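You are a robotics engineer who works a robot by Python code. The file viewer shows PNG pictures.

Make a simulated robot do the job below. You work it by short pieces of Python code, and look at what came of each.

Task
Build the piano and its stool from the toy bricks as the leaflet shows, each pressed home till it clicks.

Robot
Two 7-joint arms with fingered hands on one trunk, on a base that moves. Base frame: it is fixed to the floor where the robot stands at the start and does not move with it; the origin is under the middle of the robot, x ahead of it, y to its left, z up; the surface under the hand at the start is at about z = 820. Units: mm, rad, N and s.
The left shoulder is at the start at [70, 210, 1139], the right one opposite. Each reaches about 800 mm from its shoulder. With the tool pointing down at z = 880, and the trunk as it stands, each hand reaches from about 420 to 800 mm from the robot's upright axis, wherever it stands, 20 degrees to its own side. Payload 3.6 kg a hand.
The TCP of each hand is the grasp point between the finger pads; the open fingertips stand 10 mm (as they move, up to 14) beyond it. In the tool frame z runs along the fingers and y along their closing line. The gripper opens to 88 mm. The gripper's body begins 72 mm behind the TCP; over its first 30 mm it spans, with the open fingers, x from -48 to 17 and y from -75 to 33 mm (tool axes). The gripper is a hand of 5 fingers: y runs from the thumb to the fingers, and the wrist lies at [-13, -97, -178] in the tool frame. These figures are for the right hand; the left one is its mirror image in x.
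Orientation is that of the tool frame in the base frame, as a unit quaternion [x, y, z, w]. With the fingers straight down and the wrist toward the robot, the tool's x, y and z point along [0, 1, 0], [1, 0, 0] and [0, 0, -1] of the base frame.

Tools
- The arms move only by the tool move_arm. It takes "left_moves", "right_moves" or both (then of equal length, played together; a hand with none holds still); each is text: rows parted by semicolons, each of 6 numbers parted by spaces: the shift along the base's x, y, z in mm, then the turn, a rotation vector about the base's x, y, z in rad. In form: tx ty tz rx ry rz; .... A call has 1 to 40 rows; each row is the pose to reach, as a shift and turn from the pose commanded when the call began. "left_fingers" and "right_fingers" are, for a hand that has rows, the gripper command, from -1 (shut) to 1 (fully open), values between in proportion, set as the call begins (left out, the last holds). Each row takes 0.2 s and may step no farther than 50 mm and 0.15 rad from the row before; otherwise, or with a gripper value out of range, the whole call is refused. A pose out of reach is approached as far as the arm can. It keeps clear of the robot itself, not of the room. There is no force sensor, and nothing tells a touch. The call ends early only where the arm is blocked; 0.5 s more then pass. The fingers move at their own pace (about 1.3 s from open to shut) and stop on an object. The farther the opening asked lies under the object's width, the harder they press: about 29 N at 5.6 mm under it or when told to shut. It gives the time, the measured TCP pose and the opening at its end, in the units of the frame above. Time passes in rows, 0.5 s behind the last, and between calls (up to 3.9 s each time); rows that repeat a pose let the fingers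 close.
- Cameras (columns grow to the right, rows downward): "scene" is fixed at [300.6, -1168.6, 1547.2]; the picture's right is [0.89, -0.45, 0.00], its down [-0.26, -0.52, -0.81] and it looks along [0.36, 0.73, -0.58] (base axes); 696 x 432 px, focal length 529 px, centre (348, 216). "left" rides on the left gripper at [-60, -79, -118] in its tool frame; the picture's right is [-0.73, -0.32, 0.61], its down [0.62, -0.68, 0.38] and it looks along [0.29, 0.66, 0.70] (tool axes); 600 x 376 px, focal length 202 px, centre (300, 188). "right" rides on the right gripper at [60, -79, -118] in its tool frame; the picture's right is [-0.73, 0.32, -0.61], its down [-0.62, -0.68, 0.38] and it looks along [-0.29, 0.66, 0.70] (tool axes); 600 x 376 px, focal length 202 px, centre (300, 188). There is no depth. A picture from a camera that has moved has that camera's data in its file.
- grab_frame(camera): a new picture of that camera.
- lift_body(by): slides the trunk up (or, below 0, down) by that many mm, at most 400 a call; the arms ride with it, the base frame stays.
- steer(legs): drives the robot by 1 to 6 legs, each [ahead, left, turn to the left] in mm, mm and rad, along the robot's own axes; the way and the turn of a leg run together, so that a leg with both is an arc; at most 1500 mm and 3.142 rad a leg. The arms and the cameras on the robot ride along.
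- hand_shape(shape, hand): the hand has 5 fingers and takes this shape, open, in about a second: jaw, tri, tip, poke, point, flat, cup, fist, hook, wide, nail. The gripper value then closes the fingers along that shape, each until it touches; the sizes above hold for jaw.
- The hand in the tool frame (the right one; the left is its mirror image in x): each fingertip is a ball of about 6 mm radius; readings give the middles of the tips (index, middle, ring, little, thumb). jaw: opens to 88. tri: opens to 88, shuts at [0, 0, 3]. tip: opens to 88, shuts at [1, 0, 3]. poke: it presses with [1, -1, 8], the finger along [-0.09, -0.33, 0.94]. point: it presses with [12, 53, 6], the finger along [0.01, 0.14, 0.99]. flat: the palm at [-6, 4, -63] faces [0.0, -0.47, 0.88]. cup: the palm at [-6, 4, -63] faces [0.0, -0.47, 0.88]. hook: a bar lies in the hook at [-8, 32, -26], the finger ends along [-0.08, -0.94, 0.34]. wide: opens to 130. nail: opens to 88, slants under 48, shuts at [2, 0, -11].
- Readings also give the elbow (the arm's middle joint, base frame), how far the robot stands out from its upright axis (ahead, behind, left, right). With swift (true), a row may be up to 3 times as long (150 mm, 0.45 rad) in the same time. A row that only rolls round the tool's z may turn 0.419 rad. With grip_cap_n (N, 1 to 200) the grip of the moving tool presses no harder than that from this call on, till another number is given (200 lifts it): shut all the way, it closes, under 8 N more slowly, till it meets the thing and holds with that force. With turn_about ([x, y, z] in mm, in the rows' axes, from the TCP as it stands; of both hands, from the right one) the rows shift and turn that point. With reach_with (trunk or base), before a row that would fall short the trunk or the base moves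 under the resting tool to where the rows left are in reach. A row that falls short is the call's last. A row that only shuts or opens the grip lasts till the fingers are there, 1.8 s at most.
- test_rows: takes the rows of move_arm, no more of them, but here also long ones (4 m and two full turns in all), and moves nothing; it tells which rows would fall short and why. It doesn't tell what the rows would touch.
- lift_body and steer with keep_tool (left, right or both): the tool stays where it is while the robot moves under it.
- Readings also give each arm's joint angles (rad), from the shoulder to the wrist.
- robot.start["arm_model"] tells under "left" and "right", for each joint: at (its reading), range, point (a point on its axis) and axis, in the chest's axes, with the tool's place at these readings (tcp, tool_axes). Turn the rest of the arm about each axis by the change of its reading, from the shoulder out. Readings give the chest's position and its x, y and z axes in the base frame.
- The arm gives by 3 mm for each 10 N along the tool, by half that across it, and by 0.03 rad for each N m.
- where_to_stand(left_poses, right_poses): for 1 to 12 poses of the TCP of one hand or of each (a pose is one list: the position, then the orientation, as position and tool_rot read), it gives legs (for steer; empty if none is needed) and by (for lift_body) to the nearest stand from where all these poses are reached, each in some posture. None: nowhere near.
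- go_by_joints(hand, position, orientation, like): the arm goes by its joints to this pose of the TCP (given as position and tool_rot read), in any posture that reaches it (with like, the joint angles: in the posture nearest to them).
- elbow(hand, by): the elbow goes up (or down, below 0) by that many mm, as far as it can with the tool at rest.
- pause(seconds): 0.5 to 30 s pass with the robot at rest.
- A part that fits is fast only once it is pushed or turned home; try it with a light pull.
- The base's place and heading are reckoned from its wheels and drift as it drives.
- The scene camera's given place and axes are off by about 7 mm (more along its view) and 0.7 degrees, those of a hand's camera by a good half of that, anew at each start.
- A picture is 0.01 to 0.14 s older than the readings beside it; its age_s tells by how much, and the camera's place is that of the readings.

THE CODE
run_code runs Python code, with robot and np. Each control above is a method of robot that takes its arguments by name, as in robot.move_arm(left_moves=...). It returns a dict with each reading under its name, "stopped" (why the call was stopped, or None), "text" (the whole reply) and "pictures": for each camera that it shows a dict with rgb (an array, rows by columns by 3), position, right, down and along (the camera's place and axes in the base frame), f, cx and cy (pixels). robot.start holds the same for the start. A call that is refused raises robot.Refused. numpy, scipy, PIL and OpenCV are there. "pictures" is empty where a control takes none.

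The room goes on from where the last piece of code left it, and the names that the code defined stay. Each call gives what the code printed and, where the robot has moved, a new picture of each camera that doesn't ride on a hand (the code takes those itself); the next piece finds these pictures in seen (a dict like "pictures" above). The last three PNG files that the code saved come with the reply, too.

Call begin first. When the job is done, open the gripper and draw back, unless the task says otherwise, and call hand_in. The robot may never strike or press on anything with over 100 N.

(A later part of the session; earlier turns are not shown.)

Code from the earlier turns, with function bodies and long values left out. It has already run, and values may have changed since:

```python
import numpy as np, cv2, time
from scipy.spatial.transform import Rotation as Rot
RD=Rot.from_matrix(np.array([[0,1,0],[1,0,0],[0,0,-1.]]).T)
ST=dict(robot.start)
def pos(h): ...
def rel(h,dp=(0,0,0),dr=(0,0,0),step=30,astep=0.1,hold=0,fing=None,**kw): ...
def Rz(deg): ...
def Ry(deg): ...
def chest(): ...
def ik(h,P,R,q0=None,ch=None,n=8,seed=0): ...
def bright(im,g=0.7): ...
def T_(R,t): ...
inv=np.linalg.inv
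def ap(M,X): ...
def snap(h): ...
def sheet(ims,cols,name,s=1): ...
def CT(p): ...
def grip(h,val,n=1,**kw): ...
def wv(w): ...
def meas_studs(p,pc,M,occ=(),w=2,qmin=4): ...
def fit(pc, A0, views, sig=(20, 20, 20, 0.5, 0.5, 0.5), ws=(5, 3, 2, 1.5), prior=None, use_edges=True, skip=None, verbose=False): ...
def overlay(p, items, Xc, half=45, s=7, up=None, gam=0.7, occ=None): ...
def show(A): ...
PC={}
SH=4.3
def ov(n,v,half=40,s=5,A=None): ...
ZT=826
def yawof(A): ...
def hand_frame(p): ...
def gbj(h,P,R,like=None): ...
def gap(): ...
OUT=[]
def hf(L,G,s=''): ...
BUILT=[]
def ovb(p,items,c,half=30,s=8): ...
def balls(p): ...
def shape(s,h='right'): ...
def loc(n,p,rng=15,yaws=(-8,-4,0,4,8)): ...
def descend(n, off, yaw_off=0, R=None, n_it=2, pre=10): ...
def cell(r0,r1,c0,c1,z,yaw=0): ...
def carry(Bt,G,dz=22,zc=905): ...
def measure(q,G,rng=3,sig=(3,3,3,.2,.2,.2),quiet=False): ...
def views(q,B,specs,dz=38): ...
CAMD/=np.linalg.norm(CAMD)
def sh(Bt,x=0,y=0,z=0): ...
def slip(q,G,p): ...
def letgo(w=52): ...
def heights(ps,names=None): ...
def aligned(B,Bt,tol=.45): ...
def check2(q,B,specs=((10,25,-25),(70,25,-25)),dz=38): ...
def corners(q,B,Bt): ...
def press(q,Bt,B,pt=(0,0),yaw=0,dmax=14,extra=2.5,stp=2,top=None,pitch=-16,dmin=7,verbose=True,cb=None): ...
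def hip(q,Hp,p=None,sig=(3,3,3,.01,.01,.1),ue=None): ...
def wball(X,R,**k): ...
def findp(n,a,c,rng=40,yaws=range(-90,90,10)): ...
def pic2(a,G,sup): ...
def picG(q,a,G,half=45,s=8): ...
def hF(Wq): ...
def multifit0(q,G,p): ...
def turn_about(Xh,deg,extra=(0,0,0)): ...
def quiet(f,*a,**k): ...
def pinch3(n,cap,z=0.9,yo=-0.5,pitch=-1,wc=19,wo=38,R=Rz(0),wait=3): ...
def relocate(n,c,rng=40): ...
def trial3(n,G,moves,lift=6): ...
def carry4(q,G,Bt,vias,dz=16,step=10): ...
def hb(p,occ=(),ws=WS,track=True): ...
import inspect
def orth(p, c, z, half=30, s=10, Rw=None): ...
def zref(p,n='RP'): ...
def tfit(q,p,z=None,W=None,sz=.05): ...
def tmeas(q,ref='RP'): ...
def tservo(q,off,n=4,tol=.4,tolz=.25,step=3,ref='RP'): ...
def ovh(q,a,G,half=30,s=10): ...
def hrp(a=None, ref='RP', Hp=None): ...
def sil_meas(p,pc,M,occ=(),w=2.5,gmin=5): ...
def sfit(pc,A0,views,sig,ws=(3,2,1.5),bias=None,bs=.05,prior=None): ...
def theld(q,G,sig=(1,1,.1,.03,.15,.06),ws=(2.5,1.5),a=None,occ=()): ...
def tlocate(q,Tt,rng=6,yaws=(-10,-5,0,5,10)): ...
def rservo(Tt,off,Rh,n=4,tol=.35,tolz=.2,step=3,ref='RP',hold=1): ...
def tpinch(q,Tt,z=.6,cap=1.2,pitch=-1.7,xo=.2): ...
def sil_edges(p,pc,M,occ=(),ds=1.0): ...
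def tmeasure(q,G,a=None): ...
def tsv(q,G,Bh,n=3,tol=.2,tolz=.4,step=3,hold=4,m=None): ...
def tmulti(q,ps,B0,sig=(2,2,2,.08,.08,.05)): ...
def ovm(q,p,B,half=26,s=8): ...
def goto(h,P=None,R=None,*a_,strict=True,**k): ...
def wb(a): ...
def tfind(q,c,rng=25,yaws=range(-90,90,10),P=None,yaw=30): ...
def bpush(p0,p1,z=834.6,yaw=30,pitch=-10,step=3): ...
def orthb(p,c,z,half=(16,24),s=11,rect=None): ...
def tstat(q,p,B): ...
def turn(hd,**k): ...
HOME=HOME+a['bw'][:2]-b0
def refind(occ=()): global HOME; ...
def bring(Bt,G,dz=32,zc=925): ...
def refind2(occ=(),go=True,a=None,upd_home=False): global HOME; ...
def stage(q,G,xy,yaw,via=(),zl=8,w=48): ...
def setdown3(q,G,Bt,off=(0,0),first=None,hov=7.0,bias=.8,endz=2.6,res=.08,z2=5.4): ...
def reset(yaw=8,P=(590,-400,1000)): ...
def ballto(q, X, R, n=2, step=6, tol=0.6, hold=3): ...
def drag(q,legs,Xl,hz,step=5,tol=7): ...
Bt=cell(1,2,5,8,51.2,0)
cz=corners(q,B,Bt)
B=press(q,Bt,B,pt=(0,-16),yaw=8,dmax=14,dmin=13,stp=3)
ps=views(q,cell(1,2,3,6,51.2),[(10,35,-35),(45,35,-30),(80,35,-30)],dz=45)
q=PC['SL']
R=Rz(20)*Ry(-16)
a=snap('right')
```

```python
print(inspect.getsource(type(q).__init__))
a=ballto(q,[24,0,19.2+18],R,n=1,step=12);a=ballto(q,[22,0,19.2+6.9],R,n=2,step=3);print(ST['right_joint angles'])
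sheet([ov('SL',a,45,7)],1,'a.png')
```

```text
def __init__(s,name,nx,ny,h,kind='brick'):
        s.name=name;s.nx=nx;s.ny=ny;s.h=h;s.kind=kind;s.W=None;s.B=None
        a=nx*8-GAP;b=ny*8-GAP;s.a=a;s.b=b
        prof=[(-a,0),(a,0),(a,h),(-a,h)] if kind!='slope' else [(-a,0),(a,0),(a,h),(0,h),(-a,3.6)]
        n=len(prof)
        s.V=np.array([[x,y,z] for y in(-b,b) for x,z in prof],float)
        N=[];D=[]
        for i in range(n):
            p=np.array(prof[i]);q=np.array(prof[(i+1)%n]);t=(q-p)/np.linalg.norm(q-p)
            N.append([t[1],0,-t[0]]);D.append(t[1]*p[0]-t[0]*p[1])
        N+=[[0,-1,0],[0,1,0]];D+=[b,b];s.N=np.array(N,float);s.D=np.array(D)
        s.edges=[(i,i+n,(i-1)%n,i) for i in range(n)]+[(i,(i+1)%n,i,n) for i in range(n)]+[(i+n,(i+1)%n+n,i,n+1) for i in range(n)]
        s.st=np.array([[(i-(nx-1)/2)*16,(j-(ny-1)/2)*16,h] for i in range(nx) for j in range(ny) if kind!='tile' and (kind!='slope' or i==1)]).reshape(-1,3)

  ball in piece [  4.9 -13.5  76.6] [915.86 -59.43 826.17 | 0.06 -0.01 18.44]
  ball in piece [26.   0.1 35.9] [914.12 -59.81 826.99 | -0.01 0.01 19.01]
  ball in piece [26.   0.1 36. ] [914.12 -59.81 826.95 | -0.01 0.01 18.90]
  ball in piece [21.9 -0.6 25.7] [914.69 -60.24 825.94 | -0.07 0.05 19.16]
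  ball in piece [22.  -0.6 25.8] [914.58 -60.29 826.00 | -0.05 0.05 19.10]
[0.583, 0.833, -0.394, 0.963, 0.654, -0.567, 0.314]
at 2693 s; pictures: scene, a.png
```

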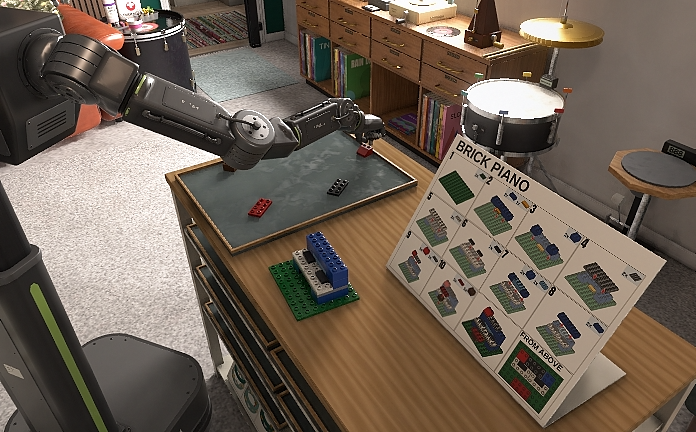

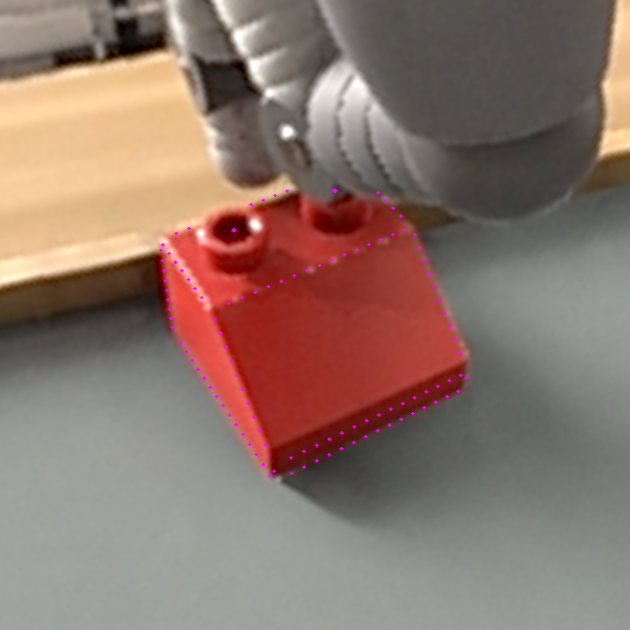

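```python
def setlip(s,lip):
    a_,b_,h=s.a,s.b,s.h;prof=[(-a_,0),(a_,0),(a_,h),(0,h),(-a_,lip)];n=5
    s.V=np.array([[x,y,z] for y in(-b_,b_) for x,z in prof],float)
    for i in range(n):
        p=np.array(prof[i]);r=np.array(prof[(i+1)%n]);t=(r-p)/np.linalg.norm(r-p);s.N[i]=[t[1],0,-t[0]];s.D[i]=t[1]*p[0]-t[0]*p[1]
setlip(q,6.4)
rel('right',Rz(19).apply([-6,.4,.5]),step=2,hold=1);a=snap('right');loc('SL',a,4)
a=drag(q,[(-8,-2.7),(-15,-5)],np.array([14.7,0]),26.2,step=3)
sheet([ov('SL',a,45,7)],1,'a.png')
```

```text
SL [913.56 -60.58 825.57 | -0.01 0.10 17.87] sc 0.73 142 1 0.94 [0.218 0.12  0.288]
[904.22 -63.60 825.55 | 0.69 0.46 17.95] sc 0.78 1 0.91 ball [18.4 -0.2 25.7]
[889.69 -66.21 825.03 | -0.13 1.28 16.93] sc 0.77 1 0.97 ball [19.6  0.6 26.4]
at 2697 s; pictures: scene, a.png
```

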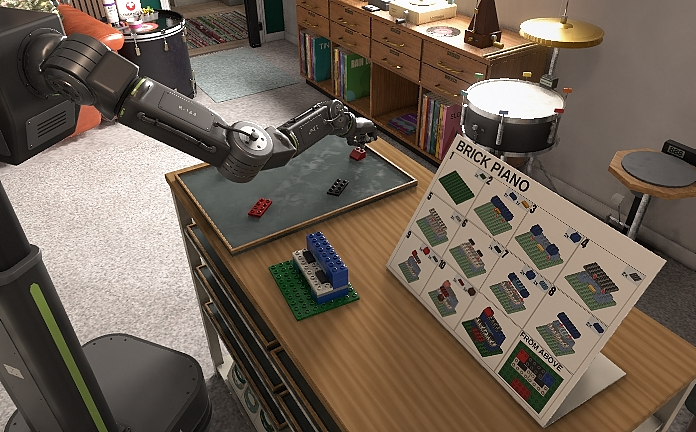

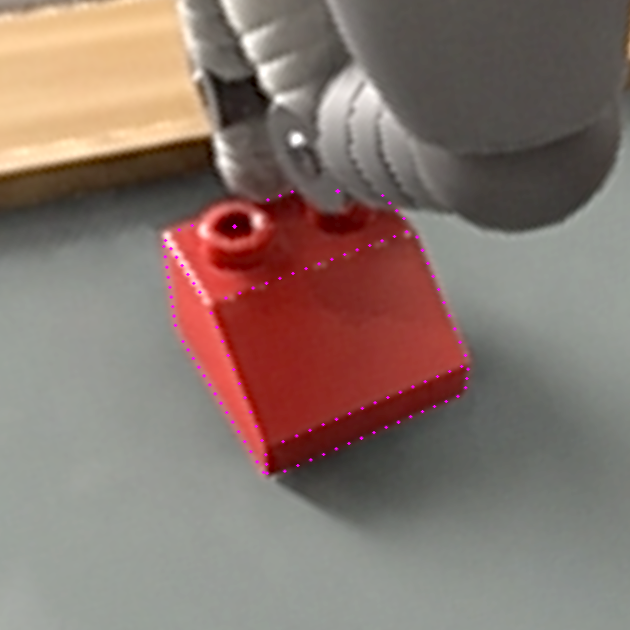

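```python
for i in range(14):
    x,y=q.W[:2,3];yw=yawof(q.W)
    if x<665:break
    yd=14 if x>760 else -8
    e=np.radians(np.clip(yw-yd,-10,10));L=18
    d=Rz(yw).apply([-L,-e*26*.8,0])[:2]
    a=drag(q,[d],np.array([18.5,0]),26.0,step=4,tol=6)
    b=ap(inv(T_(Rz(yawof(q.W)),q.W[:3,3])),wb(a))
    if abs(b[1])>5 or abs(b[0]-18.5)>5:print('halt');break
rel('right',Rz(yawof(q.W)).apply([4,0,1]),step=2);rel('right',[0,0,30],step=8,hold=1);a=snap('right');loc('SL',a,4)
sheet([ov('SL',a,45,7)],1,'a.png');print(ST['right_joint angles'])
```

```text
[872.70 -73.28 825.46 | -0.06 1.65 16.16] sc 0.75 1 0.97 ball [19.2  0.8 26.2]
[855.53 -79.18 825.38 | 0.33 1.60 15.31] sc 0.77 1 0.92 ball [19.6  0.9 25.8]
[836.50 -84.21 825.50 | 0.07 1.43 14.96] sc 0.76 1 0.97 ball [20.   0.6 26. ]
[821.09 -89.51 825.28 | 0.24 1.36 14.38] sc 0.78 1 0.97 ball [19.6  0.6 26.1]
[804.74 -92.91 825.81 | -0.02 1.41 13.91] sc 0.78 1 0.97 ball [19.6  0.7 26.2]
[788.33 -96.77 824.69 | -0.14 0.95 13.88] sc 0.76 1 0.98 ball [17.5  0.7 26.3]
[770.76 -101.88 825.93 | -0.02 1.50 13.69] sc 0.75 1 0.97 ball [15.6  0.8 25.8]
[753.41 -104.74 825.77 | 0.88 0.78 13.79] sc 0.72 1 0.97 ball [13.8  1.1 27.1]
[737.63 -112.48 825.98 | 0.55 1.15 13.80] sc 0.74 1 0.96 ball [14.4  1.  26.3]
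[722.74 -119.53 825.68 | 0.80 1.10 13.40] sc 0.73 0 0.92 ball [13.2  1.4 27.2]
halt
SL [722.52 -120.23 825.21 | 0.15 0.02 12.94] sc 0.87 152 2 0.94 [0.208 0.105 0.315]
[-0.552, 1.018, 0.286, 2.03, 0.305, -0.813, 0.937]
at 2715 s; pictures: scene, a.png
```

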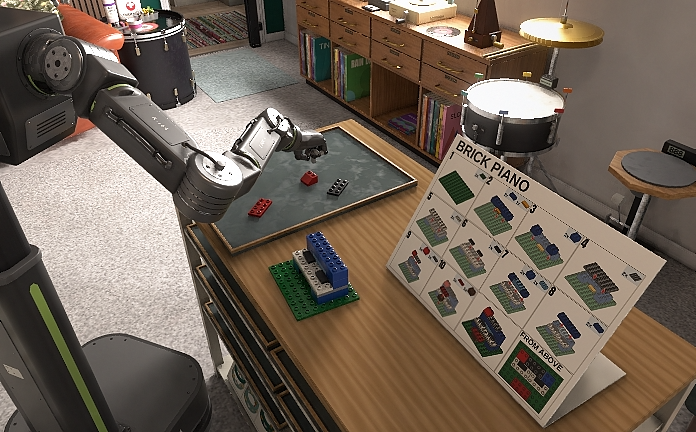

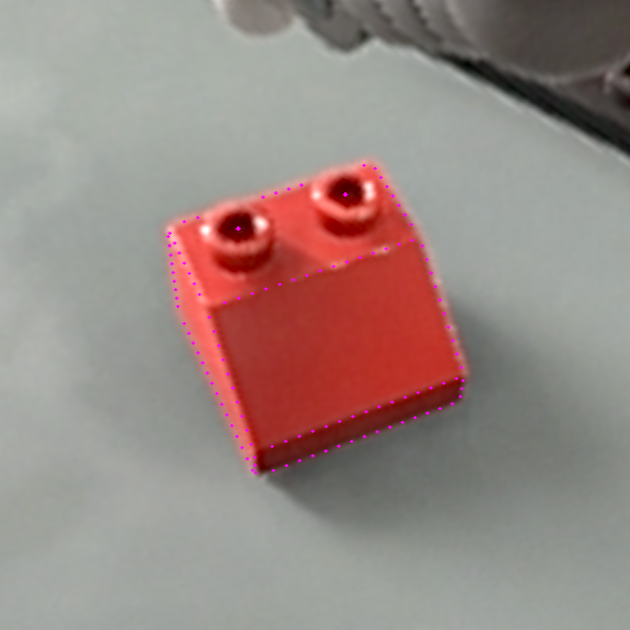

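```python
c,Rc=chest();h0=np.degrees(ST['robot x, y, heading'][2]);print(c)
for hd in (42,30,20,12):
  for dz in (0,40):
    Rc2=Rz(hd-h0).as_matrix()@Rc
    for P,yw in [([722,-120,841],103),([772,-183,828],-48)]:
        o=ik('right',P,Rz(yw)*RD,[1.0,.85,-1.1,1.1,1.9,-1.3,-1.5] if yw>0 else [1.4,1.1,-2,1.5,.9,-1.3,2.1],ch=(c+[0,0,dz],Rc2),n=1)[0];print(hd,dz,yw,o[0],o[1],o[2].round(2),o[3].round(0))
```

```text
[  99.   -55.7 1210.4]
42 0 103 0.0 0.39 [ 0.32  1.32 -0.67  1.33  2.11 -1.03 -1.48] [ 523. -350. 1130.]
42 0 -48 0.0 0.12 [ 1.19  1.31 -1.78  1.59  0.81 -1.3   2.17] [ 554. -317. 1166.]
42 40 103 0.0 0.39 [ 0.31  1.22 -0.67  1.22  2.07 -1.02 -1.55] [ 522. -336. 1142.]
42 40 -48 0.0 0.18 [ 1.04  1.24 -1.7   1.49  0.77 -1.23  2.2 ] [ 556. -304. 1184.]
30 0 103 0.0 0.34 [ 0.95  1.06 -1.26  1.17  2.07 -1.07 -1.46] [ 517. -349. 1117.]
30 0 -48 0.0 0.15 [ 1.41  0.96 -2.02  1.43  0.91 -1.27  2.15] [ 547. -311. 1167.]
30 40 103 0.0 0.35 [ 0.86  0.97 -1.18  1.05  2.04 -1.07 -1.54] [ 515. -333. 1132.]
30 40 -48 0.0 0.19 [ 1.25  0.91 -1.91  1.33  0.84 -1.23  2.15] [ 544. -302. 1176.]
20 0 103 0.0 0.28 [ 1.13  0.76 -1.41  0.96  2.07 -1.13 -1.5 ] [ 506. -333. 1111.]
20 0 -48 0.0 0.18 [ 1.43  0.66 -2.06  1.25  0.98 -1.23  2.09] [ 529. -301. 1162.]
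20 40 103 0.0 0.28 [ 1.04  0.68 -1.34  0.82  2.04 -1.13 -1.59] [ 503. -312. 1127.]
20 40 -48 0.0 0.21 [ 1.28  0.62 -1.94  1.13  0.89 -1.21  2.06] [ 523. -291. 1166.]
12 0 103 0.0 0.21 [ 1.19  0.48 -1.46  0.7   2.08 -1.21 -1.59] [ 493. -304. 1108.]
12 0 -48 0.0 0.2 [ 1.4   0.43 -2.03  1.06  1.01 -1.21  1.99] [ 507. -289. 1150.]
12 40 103 0.1 0.17 [ 1.12  0.35 -1.34  0.45  2.01 -1.24 -1.73] [ 489. -266. 1126.]
12 40 -48 0.0 0.23 [ 1.25  0.39 -1.89  0.92  0.89 -1.19  1.94] [ 498. -277. 1151.]
at 2715 s; pictures: none, as the robot has not moved
```

```python
goto('right',[700,-100,965],Rz(30)*RD,step=25,astep=.14)
shape('tri');grip('right',wv(46),2,grip_cap_n=5)
turn(22)
gbj('right',[690,-180,975],Rz(80)*RD,[1.1,.9,-1.3,1.3,1.9,-1.1,-1.1]);print(ST['right_joint angles'])
goto('right',[724,-118,888],Rz(103)*RD,step=25,astep=.12,hold=1);a=snap('right');loc('SL',a,10)
a,Hp=descend('SL',[3.5,0,14.5],yaw_off=90);G=inv(Hp);print(ST['right_joint angles'])
grip('right',-1,3,grip_cap_n=5);G,a=hf(q,G,'shut');i1=ovh(q,a,G,40,8)
rel('right',[0,0,8],step=4,hold=0);G,a=hf(q,G,'up8');sheet([i1,ovh(q,a,G,40,8)],2,'a.png')
```

```text
base [96.9, -54.3, 0.387] [ 653.8 -297.2  966. ]
[1.161, 1.295, -1.25, 1.66, 1.899, -1.016, -0.794]
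SL [723.69 -114.98 826.75 | 0.02 -0.06 12.98] sc 0.72 136 2 0.84 [0.182 0.254 0.511]
SL [723.69 -115.00 826.79 | 0.03 -0.05 12.98] sc 0.73 134 2 0.83 [0.184 0.254 0.511]
SL [722.31 -115.12 826.56 | -0.09 0.01 12.94] sc 0.77 120 2 0.98 [0.13  0.195 0.301]
SL [721.66 -115.46 826.28 | -0.02 -0.01 12.93] sc 0.69 120 2 0.98 [0.127 0.198 0.298]
SL [723.07 -113.42 825.87 | -0.01 -0.02 13.00] sc 0.74 116 1 0.92 [0.146 0.228 0.357]
hand in piece [3.05 0.99 14.14 | -0.13 -0.03 89.99]
[1.061, 0.822, -1.295, 1.037, 1.997, -1.14, -1.445]
shut 2730.9 27.6 27.9 [-2.32 3.47 -13.52 | 0.17 0.21 -91.61] 1 0.96 [ 18.3  18.7 -22.6] [3.4 2.6 2.6]
up8 2731.7 27.6 27.9 [-1.66 3.33 -13.97 | 1.36 0.11 -91.58] 1 0.97 [ 18.3  18.7 -22.6] [3.4 2.6 2.6]
at 2732 s; pictures: scene, a.png
```

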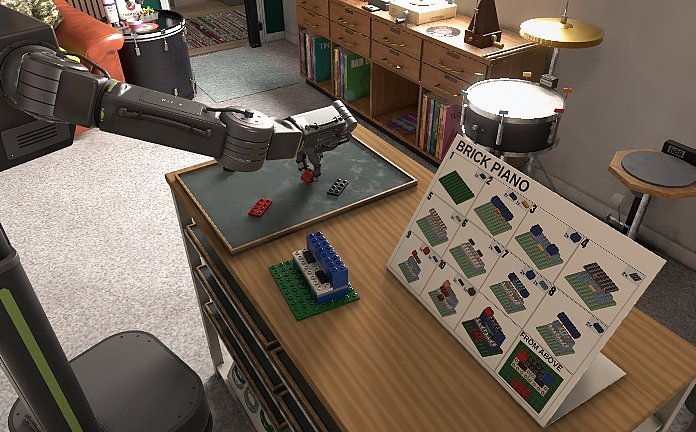

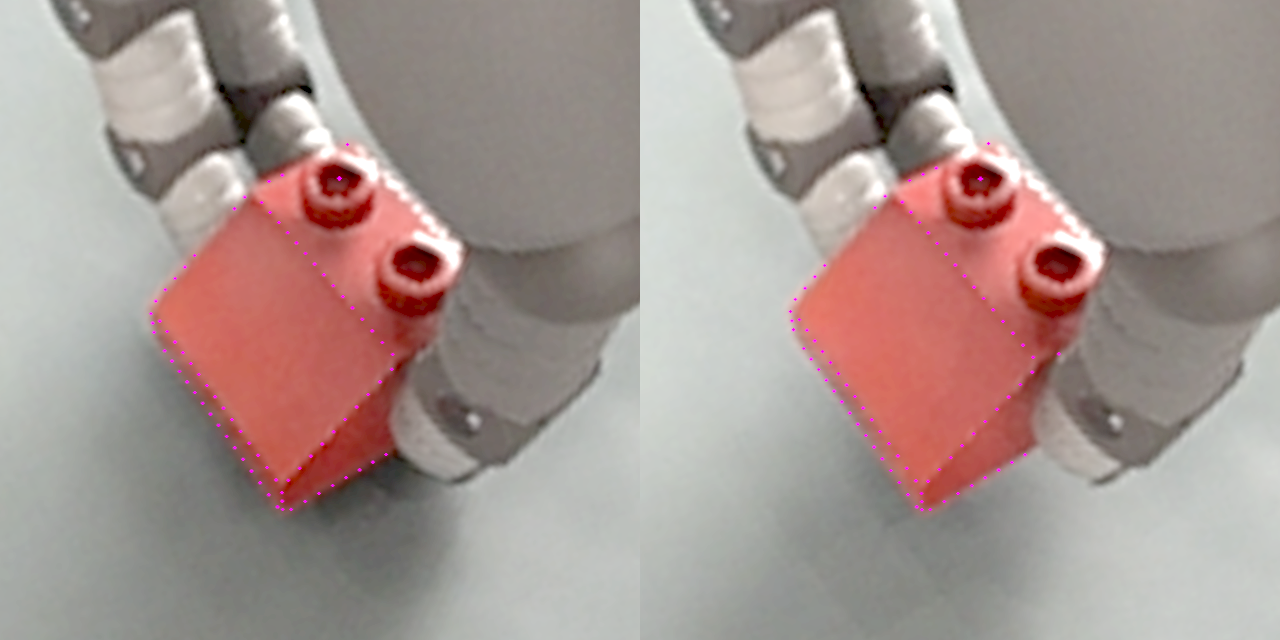

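```python
Gp=G.copy();Bt=cell(1,2,1,2,70.4,0)
carry(Bt,G,dz=22,zc=935);m=measure(q,G,sig=(2,2,.5,.1,.1,.1));G=m[1];print(ST['right_joint angles'])
sheet([ovb(m[0],[(b,b.B,(255,255,0)) for b in BUILT]+[(q,m[3],(255,0,255))],np.array([20,25,75.]),60,6),ovh(q,m[0],G,30,12)],2,'b.png')
```

```text
t 2737.5 gap 28.6 G [-2.64 2.94 -13.78 | -1.50 -1.08 -90.55] 1 1.0  B [32.33 47.94 93.02 | -2.80 -1.08 0.81] 49 0.92 [ 584.2 -451.8  819.9   -0.6]
[0.846, 1.672, -1.272, 1.457, 2.375, -1.155, -1.705]
at 2738 s; pictures: scene, b.png
```

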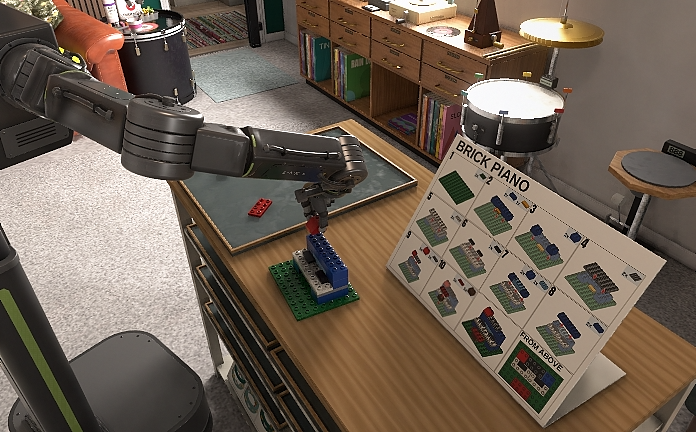

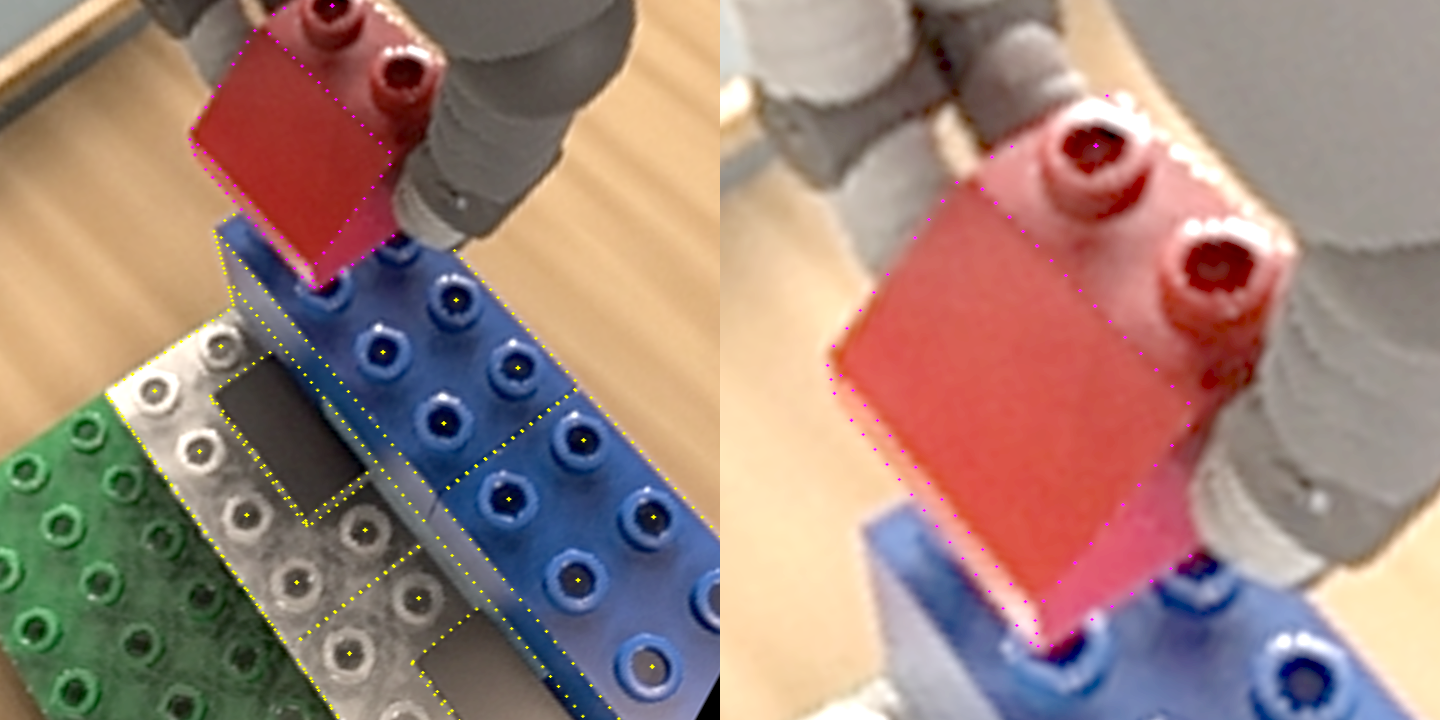

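```python
vw=[(p_,inv(CT(p_))@hand_frame(p_),[]) for p_ in (a,m[0])]
G0=T_(Rz(-91.3),[-2.1,3.2,-14.1]);G,inf=fit(q,G0,vw,sig=(.5,1,.25,.015,.015,.03),ws=(2,1.5));print(show(G),inf)
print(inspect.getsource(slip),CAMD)
p,B=setdown3(q,G,Bt,first=m[0],z2=5.8,bias=0);print(show(B),gap())
letgo(46);ps=views(q,sh(Bt,z=3.3),[(80,25,-25),(45,25,-25),(10,25,-25)],dz=35);occ=[(b,b.B) for b in BUILT]
B,inf=fit(q,sh(Bt,z=3.5),[(x,inv(x['Tb']),occ) for x in ps],sig=(2,2,3,.1,.1,.1),ws=(4,3,2,1.5));print(show(B),corners(q,B,Bt),inf['ns'],inf['inl'],aligned(B,Bt))
sheet([ovm(q,p,B,32,8) for p in ps],3,'a.png')
```

```text
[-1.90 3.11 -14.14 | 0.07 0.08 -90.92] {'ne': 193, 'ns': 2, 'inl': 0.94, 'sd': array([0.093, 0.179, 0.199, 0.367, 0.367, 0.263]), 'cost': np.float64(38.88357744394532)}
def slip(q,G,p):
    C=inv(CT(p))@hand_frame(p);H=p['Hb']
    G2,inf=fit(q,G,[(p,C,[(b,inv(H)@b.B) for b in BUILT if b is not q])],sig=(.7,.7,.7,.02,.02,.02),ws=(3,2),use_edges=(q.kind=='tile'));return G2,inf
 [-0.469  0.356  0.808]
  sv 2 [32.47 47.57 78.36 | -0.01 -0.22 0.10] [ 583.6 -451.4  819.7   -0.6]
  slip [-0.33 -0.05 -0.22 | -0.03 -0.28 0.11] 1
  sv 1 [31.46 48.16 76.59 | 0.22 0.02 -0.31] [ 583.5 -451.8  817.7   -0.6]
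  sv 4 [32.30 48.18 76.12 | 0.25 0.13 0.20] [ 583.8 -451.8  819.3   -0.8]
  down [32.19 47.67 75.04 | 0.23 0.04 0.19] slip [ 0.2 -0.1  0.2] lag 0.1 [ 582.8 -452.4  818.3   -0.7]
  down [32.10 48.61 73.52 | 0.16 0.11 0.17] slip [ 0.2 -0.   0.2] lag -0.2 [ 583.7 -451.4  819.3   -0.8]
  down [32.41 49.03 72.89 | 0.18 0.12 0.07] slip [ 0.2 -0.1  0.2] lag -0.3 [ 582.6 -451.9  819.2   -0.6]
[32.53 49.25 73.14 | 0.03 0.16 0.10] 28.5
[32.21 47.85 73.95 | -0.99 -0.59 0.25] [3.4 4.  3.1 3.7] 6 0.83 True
at 2751 s; pictures: scene, a.png
```

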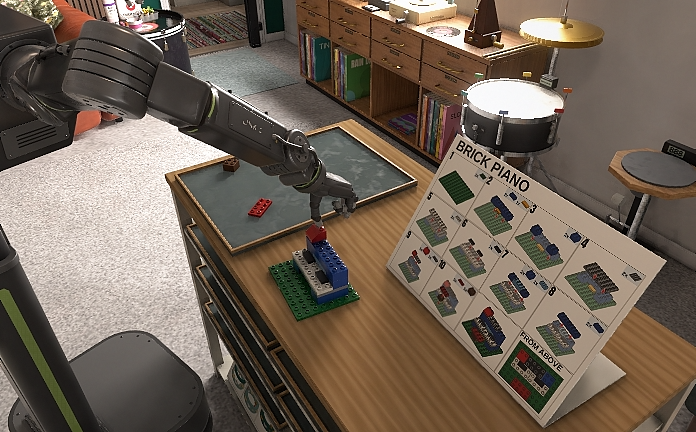

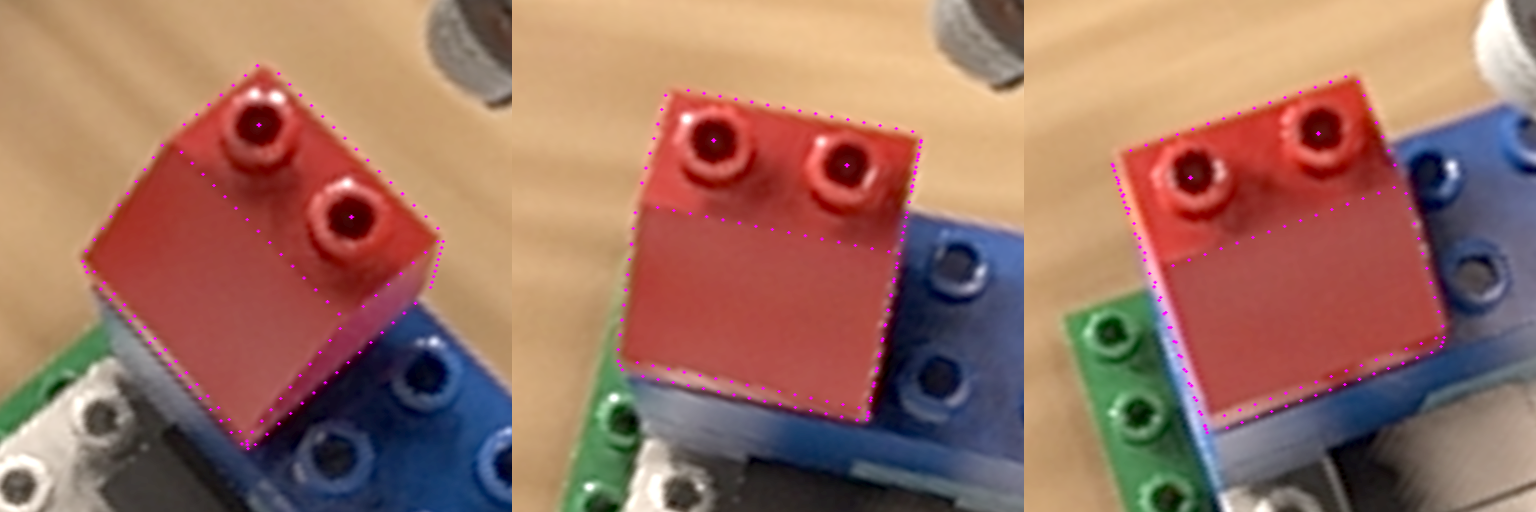

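```python
goto('right',[650,-340,985],Rz(20)*RD,step=30,astep=.14);turn(10)
gbj('right',[590,-420,1010],Rz(8)*RD,[1.2,1.6,-1.5,2.0,1.1,-.7,.5]);print(ST['right_joint angles'])
a=refind2(occ=[(q,B)])
B=press(q,Bt,B,pt=(5,0),top=q.h+3,yaw=8,dmax=12,dmin=10,stp=2,cb=lambda p:balls(p)[0][0]<32.2)
def check3(q,B,specs=((10,25,-25),(45,25,-25),(80,25,-25)),dz=35):
    ps=views(q,B,specs,dz=dz);occ=[(b,b.B) for b in BUILT if b is not q]
    B,inf=fit(q,B,[(x,inv(x['Tb']),occ) for x in ps],sig=(2,2,3,.1,.1,.1),ws=(4,3,2,1.5));print('check',show(B),corners(q,B,Bt),inf['ns'],inf['inl'],ps[-1]['bw'].round(1))
    sheet([ovm(q,p,B,40,7) for p in ps],3,'a.png');return B
B=check3(q,B)
```

```text
base [97.3, -56.9, 0.183] [ 579.3 -450.2  985. ]
[0.571, 1.883, -0.834, 2.096, 1.344, -0.646, 0.553]
[(42.6, np.float64(0.4), array([ 583.7, -449.7,  819.9,   -0.4])), (33.6, np.float64(0.29), array([ 584.3, -434.1,  819.2,   -0.3])), (32.4, np.float64(0.3), array([ 583.5, -466. ,  820.1,   -0.1])), (23.4, np.float64(0.34), array([ 565.2, -451.6,  820.4,   -0.2]))]
cmd 3.0 give 0.8 ball [ 38.8  47.4 103.8] [1.7 1.2 4.1 3.6] 1 0.96 
cmd 5.0 give 1.7 ball [ 39.1  47.2 101.7] [1.5 0.3 4.5 3.3] 0 0.94 
cmd 7.0 give 2.8 ball [ 39.8  47.4 100.9] [ 0.3 -1.   4.4  3.1] 0 0.96 
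cmd 9.0 give 4.5 ball [ 40.1  48.5 100.5] [-1.4 -1.8  3.7  3.3] 0 0.87 
cmd 11.0 give 5.5 ball [38.2 47.8 99.5] [-1.  -1.   3.3  3.3] 0 0.9 
cmd 13.0 give 7.6 ball [39.1 48.  99.7] [-1.1 -1.5  3.4  3. ] 0 0.91 
cmd 15.0 give 9.4 ball [39.  48.  99.6] [0.4 0.4 3.4 3.4] 0 0.9 
cmd 17.0 give 10.9 ball [37.3 47.5 99.3] [-1.3 -2.   0.4 -0.3] 0 0.88 
cmd 18.3 give 12.2 ball [36.8 47.6 98.6] [-1.4 -1.9  0.4 -0.2] 0 0.88 
max give 12.2 [-1.3 -1.5  0.5  0.3] 2 plate moved [ 1.6  0.7  0.  -1. ]
check [32.02 48.01 70.06 | -0.24 0.50 0.28] [-0.6 -0.4 -0.3 -0.1] 6 0.88 [ 586.9 -450.6  819.9   -1.5]
at 2783 s; pictures: scene, a.png
```

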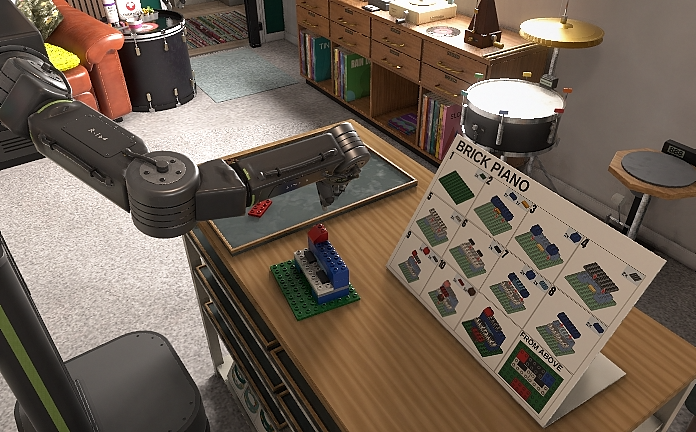

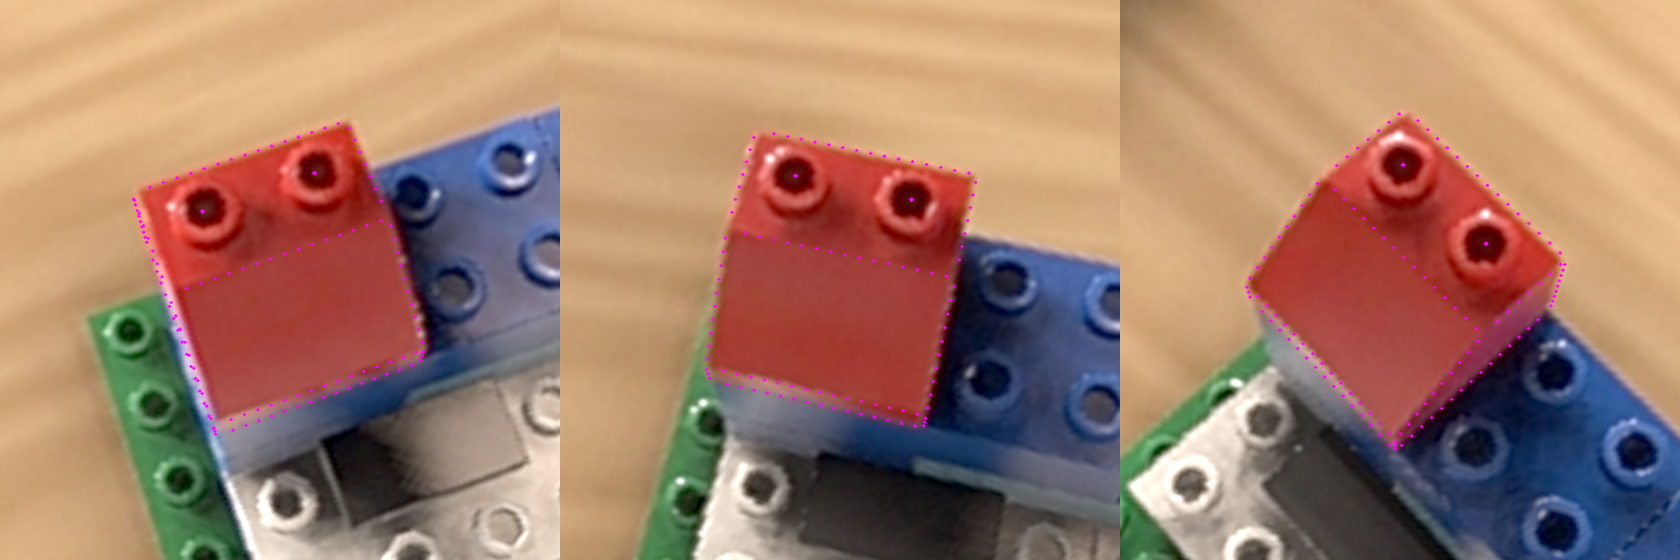

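```python
q.B=Bt.copy();BUILT.append(q)
goto('right',[620,-330,975],Rz(20)*Ry(-16)*RD,step=30,astep=.14);turn(20)
q=PC['K'];vs=[]
for P,yw in [([790,-190,890],30),([785,-200,870],-10)]:
    goto('right',P,Rz(yw)*RD,step=30,astep=.14,hold=1);a=snap('right');loc('K',a,10);vs.append(ov('K',a,45,8))
sheet([bright(v) for v in vs],2,'a.png');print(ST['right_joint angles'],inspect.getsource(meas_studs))
```

```text
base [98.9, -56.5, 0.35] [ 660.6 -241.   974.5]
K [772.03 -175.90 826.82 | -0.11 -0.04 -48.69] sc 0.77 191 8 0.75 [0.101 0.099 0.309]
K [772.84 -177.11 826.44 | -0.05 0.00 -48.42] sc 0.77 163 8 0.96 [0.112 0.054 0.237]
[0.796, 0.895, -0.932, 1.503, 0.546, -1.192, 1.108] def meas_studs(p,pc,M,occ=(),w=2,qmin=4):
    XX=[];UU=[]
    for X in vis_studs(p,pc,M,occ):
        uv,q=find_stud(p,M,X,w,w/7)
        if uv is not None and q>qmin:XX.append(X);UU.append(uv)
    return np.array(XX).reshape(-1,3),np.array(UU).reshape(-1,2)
at 2790 s; pictures: scene, a.png
```

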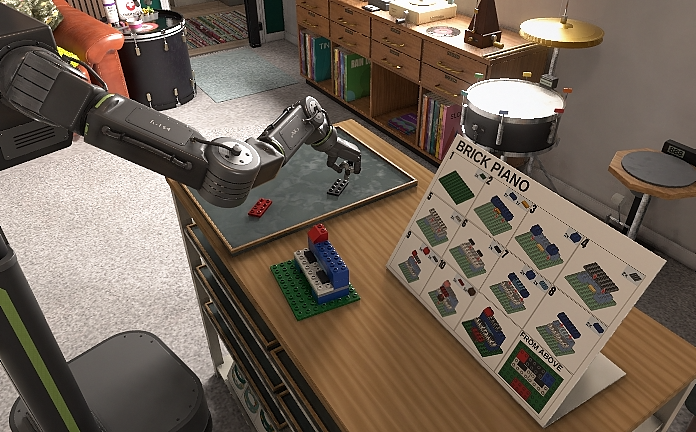

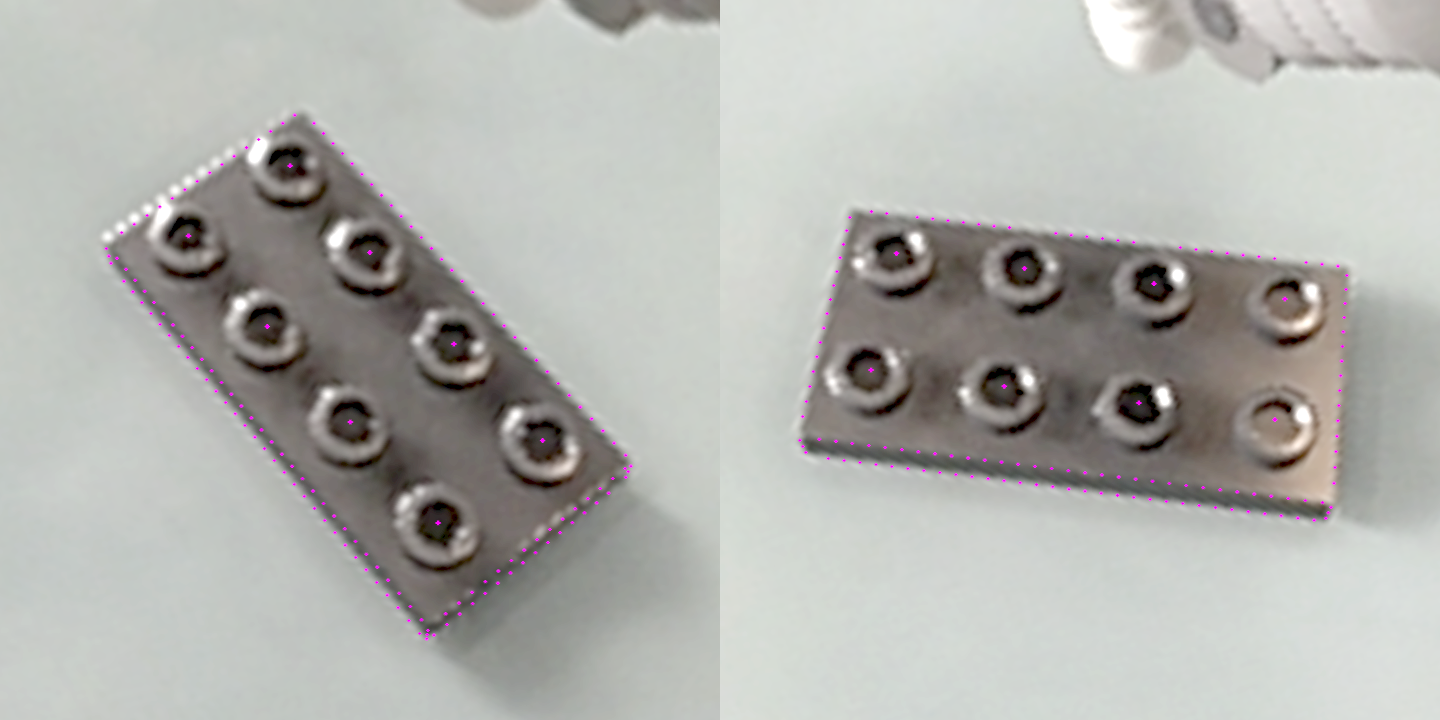

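```python
def servo_p2(q,Hp,off,R,n=4,tol=.5,tolz=.25,step=3,hold=5):
    for i in range(n+1):
        p,Hp,inf=hip(q,Hp,ue=True);d=np.array(off,float)-Hp[:3,3];dr=(R*Rot.from_matrix(Hp[:3,:3]).inv()).as_rotvec()
        print('   ',show(Hp),inf['ns'],inf['inl'],inf['sd'][2].round(2))
        if (np.hypot(d[0],d[1])<tol and abs(d[2])<tolz and i>0) or i==n:break
        Rw=(hand_frame(p)@inv(Hp))[:3,:3];k=1 if np.linalg.norm(d)>1.5 else .7
        rel('right',Rw@d*k,Rw@dr if np.linalg.norm(dr)>.01 else (0,0,0),step=step,hold=hold);Hp=Hp.copy();Hp[:3,3]+=d*k
    return p,Hp
def pinch4(n,cap=1.3,z=1.2,yo=-.5,xo=1.0,pitch=-1.5,R=Rz(0),wo=38,wc=19,close=True):
    q=PC[n];yaw=yawof(q.W)+yawof(T_(R,[0,0,0]))
    goto('right',np.r_[q.W[:2,3],ZT+20],Rz(yaw)*Ry(pitch)*RD,step=20,astep=.14,fing=wv(wo),hold=3);a=snap('right');loc(n,a,5)
    Rp_=R*Ry(pitch);off=lambda z:R.apply([xo,yo,0])+[0,0,z];Hp=inv(T_(Rz(yawof(q.W)),q.W[:3,3]))@hand_frame(a)
    a,Hp=servo_p2(q,Hp,off(z+3.5),Rp_,n=1,step=5,hold=4);a,Hp=servo_p2(q,Hp,off(z),Rp_,n=5,step=1.5)
    _,H2,inf=hip(q,Hp,p=a,ue=False);print('   studs only',show(H2),inf['ns'],inf['sd'][2].round(2));OUT[:]=[a]
    if not close:return inv(Hp)
    return close4(q,Hp,cap,wc)
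def close4(q,Hp,cap=1.3,wc=19):
    grip('right',wv(wc),2,grip_cap_n=cap);g=[float(gap())]
    for i in range(3):rel('right',[0,0,.01],hold=2);g.append(float(gap()))
    a,Hp,inf=hip(q,Hp,sig=(3,3,3,.1,.1,.1),ue=True);print('closed',g,show(inv(Hp)),ST['right_fingertips'][0],ST['right_fingertips'][4]);OUT.append(a);return inv(Hp)
goto('right',[775,-180,885],Rz(-30)*RD,step=15,astep=.14);shape('nail');grip('right',wv(38),2)
G=pinch4('K',close=False);print(ST['right_joint angles'])
sheet([ovh(q,OUT[0],G,42,9)],1,'a.png')
```

```text
K [771.78 -177.18 825.49 | -0.04 -0.04 -48.54] sc 0.82 120 5 0.9 [0.221 0.103 0.361]
    [1.83 -1.42 21.86 | 0.40 -1.61 0.41] 5 0.88 0.37
    [1.05 0.74 4.73 | 0.37 -1.22 -0.11] 5 0.88 0.3
    [0.84 0.85 5.01 | 0.11 -1.05 -0.27] 5 0.95 0.3
    [1.45 -1.33 0.59 | -0.19 -0.78 -0.32] 5 0.93 0.27
    [0.12 -0.35 1.80 | -0.28 -0.91 -0.65] 5 0.94 0.3
    [0.95 -0.21 1.85 | -0.03 -1.09 -0.18] 5 0.94 0.34
    [0.04 -0.24 1.90 | -0.16 -1.12 -0.16] 5 0.95 0.32
    [1.51 -1.21 0.44 | -0.07 -1.15 0.07] 5 0.91 0.32
   studs only [3.12 -2.25 -1.72 | -0.51 -1.50 0.11] 5 0.61
[1.382, 0.66, -1.984, 1.271, 0.883, -1.306, 2.119]
at 2804 s; pictures: scene, a.png
```

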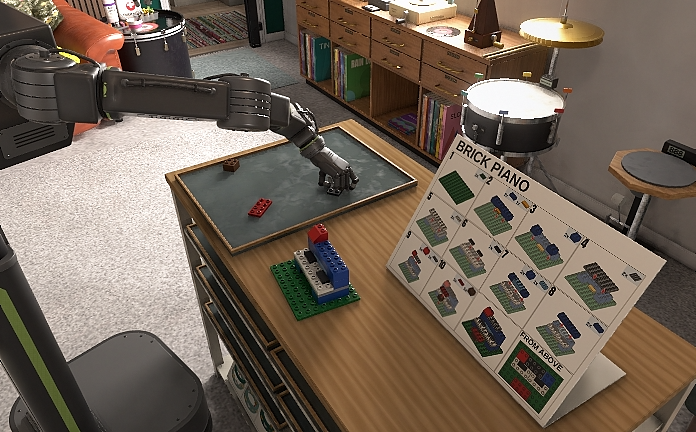

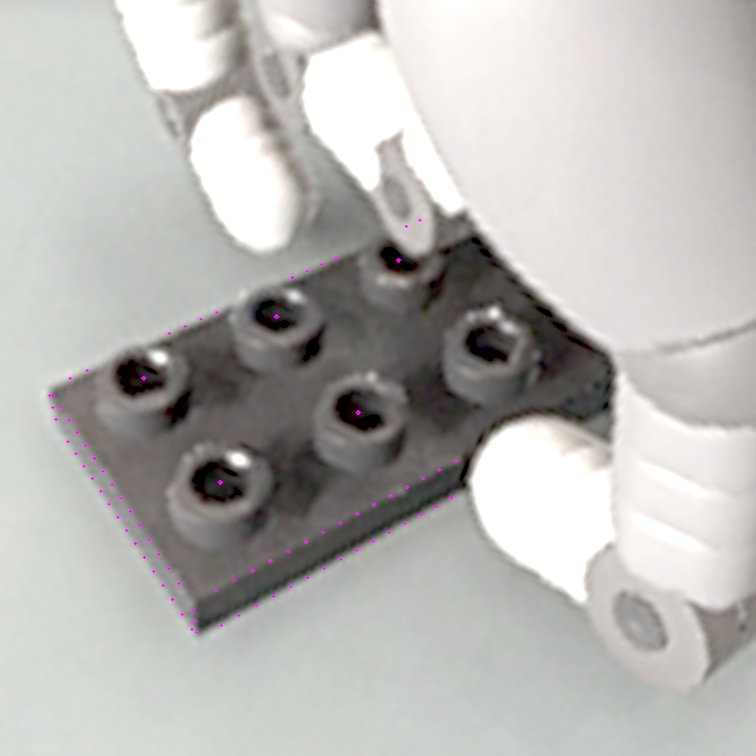

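```python
G=close4(q,inv(G));
def kheld(q,G,sig=(1,1,.5,.1,.05,.05)):
    a=snap('right');C=inv(CT(a))@hand_frame(a);G2,inf=fit(q,G,[(a,C,[])],sig=sig,ws=(3,2,1.5));ok=inf['ns']>=3 and inf['inl']>.75 and gap()>23.5
    print('t %.1f gap %.1f G'%(ST['clock'],gap()),show(G2),inf['ns'],inf['inl'],ST['right_fingertips'][0],ST['right_fingertips'][4],'' if ok else 'LOST?');return ok,G2,a
rel('right',[0,0,3],step=1.5,hold=1);ok,G,a=kheld(q,G);z=pos('right')[2]
for P,yw in [([730,-190],-35),([680,-205],-18),([635,-222],-5),([605,-228],3)]:
    if not ok:break
    goto('right',[P[0],P[1],z],Rz(yw)*Ry(-1.5)*RD,step=7,astep=.05);ok,G,a=kheld(q,G)
sheet([ovh(q,a,G,42,9)],1,'a.png');print(ST['right_joint angles'])
```

```text
closed [29.2, 29.2, 29.2, 29.2] [-1.09 1.48 0.29 | -0.42 1.61 0.35] [1.3, 19.1, -9.8] [0.9, -23.1, -10.7]
t 2808.6 gap 27.1 G [-1.60 1.74 -0.37 | -0.64 7.84 -0.18] 5 0.94 [2.2, 18.0, -9.7] [0.7, -22.1, -11.5] 
t 2810.5 gap 26.9 G [-1.54 1.81 -1.01 | -1.52 5.82 -0.81] 5 0.97 [2.2, 18.0, -9.7] [0.7, -21.9, -10.5] 
t 2812.6 gap 27.0 G [-1.41 1.32 -1.82 | -3.54 1.35 -3.14] 5 0.87 [1.9, 18.1, -11.1] [0.7, -21.9, -10.5] 
t 2814.6 gap 27.0 G [-0.59 1.45 -1.76 | -3.32 0.09 -4.09] 4 0.86 [1.9, 18.1, -11.1] [0.7, -21.9, -10.5] 
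t 2816.1 gap 28.2 G [-0.04 1.48 -1.61 | -1.66 0.53 -2.92] 5 0.9 [1.9, 19.3, -11.0] [0.7, -21.9, -10.5] 
[1.419, 1.304, -2.185, 2.145, 0.234, -0.965, 1.789]
at 2816 s; pictures: scene, a.png
```

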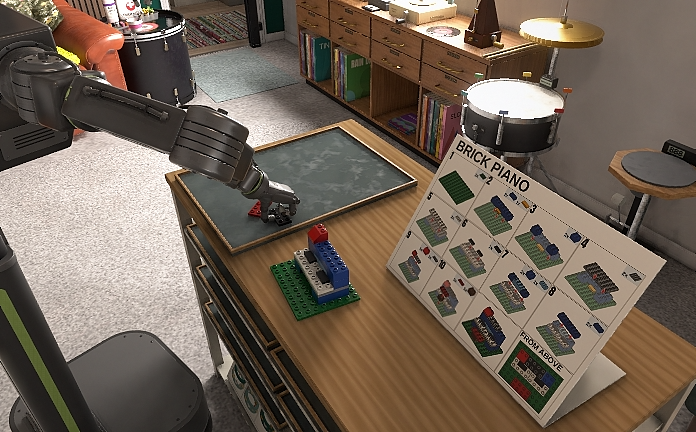

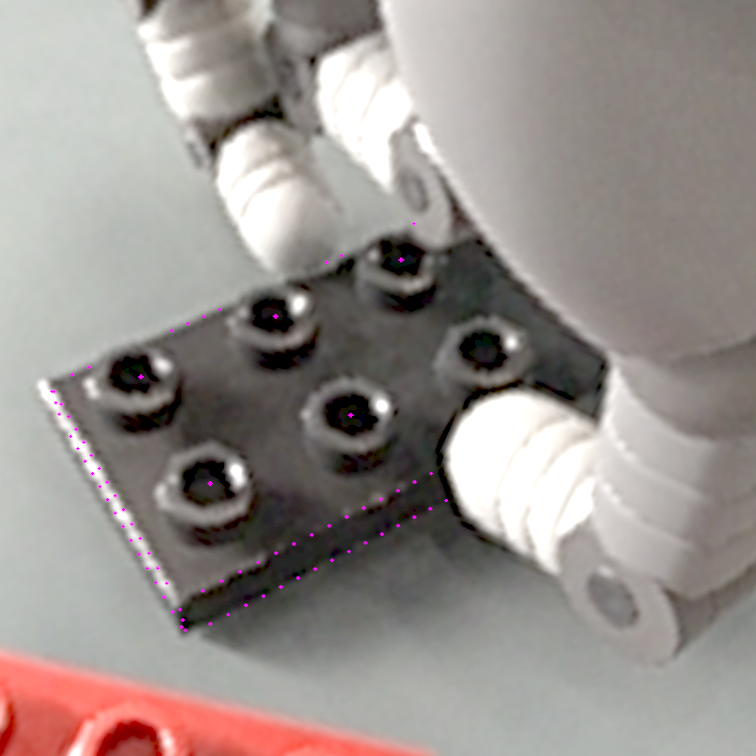

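```python
PC['RP'].W=T_(Rz(-45),[573,-168,827]);a0=a;findp('RP',a,(572,-170),10,[-48,-45,-42]);a,Hr,inf=hrp(a);print(show(Hr),show(Hr@G))
rel('right',[0,0,-(Hr@G)[2,3]+.3],step=1.2,hold=2);grip('right',wv(38),2);a,Hr,inf=hrp();Tk=Hr@G;Tk=T_(Rz(yawof(Tk)),np.r_[Tk[:2,3],0])
rel('right',[0,0,25],step=8);goto('right',[640,-150,900],Rz(15)*RD,step=25,astep=.12);turn(8)
VS=[]
for P,yw in [([625,-228,855],5),([615,-205,855],45),([600,-200,857],80),([615,-245,855],-20)]:
    goto('right',[P[0],P[1],pos('right')[2]],Rz(yw)*RD,step=25,astep=.12);goto('right',P,step=15,hold=1);a=snap('right');quiet(loc,'RP',a,8);a,Hr,inf=hrp(a);VS.append((a,Hr));print(show(Hr),inf['ns'])
vw=[(p,inv(CT(p))@hand_frame(p)@inv(H),[]) for p,H in VS]
Tk1,inf=fit(q,Tk,vw,sig=(3,3,.02,.001,.001,.1),ws=(4,3,2,1.5));print(show(Tk1),inf)
Tk2,inf=fit(q,Tk1,vw,sig=(3,3,3,.05,.05,.1),ws=(2,1.5));print(show(Tk2),inf)
sheet([bright(overlay(p,[(q,C@Tk1,(255,0,255))],ap(C@Tk1,[0,0,3]),44,5)) for p,C,_ in vw],4,'a.png');print(ST['right_joint angles'])
```

```text
RP [572.23 -171.36 826.40 | -0.10 -0.19 -45.28] sc 0.95 180 8 0.87 [0.045 0.049 0.134]
[62.17 -16.67 -1.17 | -0.18 -1.43 48.34] [61.07 -15.69 -2.79 | -1.77 -0.91 45.42]
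base [99.6, -55.3, 0.146] [ 607.3 -257.8  900.3]
[77.51 -4.28 27.05 | -0.06 -0.03 49.77] 8
[53.61 4.48 27.36 | 0.07 0.11 90.11] 8
[39.40 -5.32 28.84 | 0.03 0.16 125.10] 8
[84.48 -24.37 27.94 | -0.33 0.09 25.06] 8
[57.24 -17.54 -0.01 | -0.03 0.05 46.63] {'ne': 560, 'ns': 18, 'inl': 0.88, 'sd': array([0.025, 0.033, 0.02 , 0.055, 0.056, 0.071]), 'cost': np.float64(143.50410451092003)}
[57.24 -17.68 -0.31 | -1.01 1.52 46.23] {'ne': 554, 'ns': 19, 'inl': 0.9, 'sd': array([0.056, 0.037, 0.097, 0.188, 0.207, 0.1  ]), 'cost': np.float64(123.81637213282004)}
[1.239, 1.011, -1.77, 2.028, 0.51, -1.318, 1.799]
at 2834 s; pictures: scene, a.png
```

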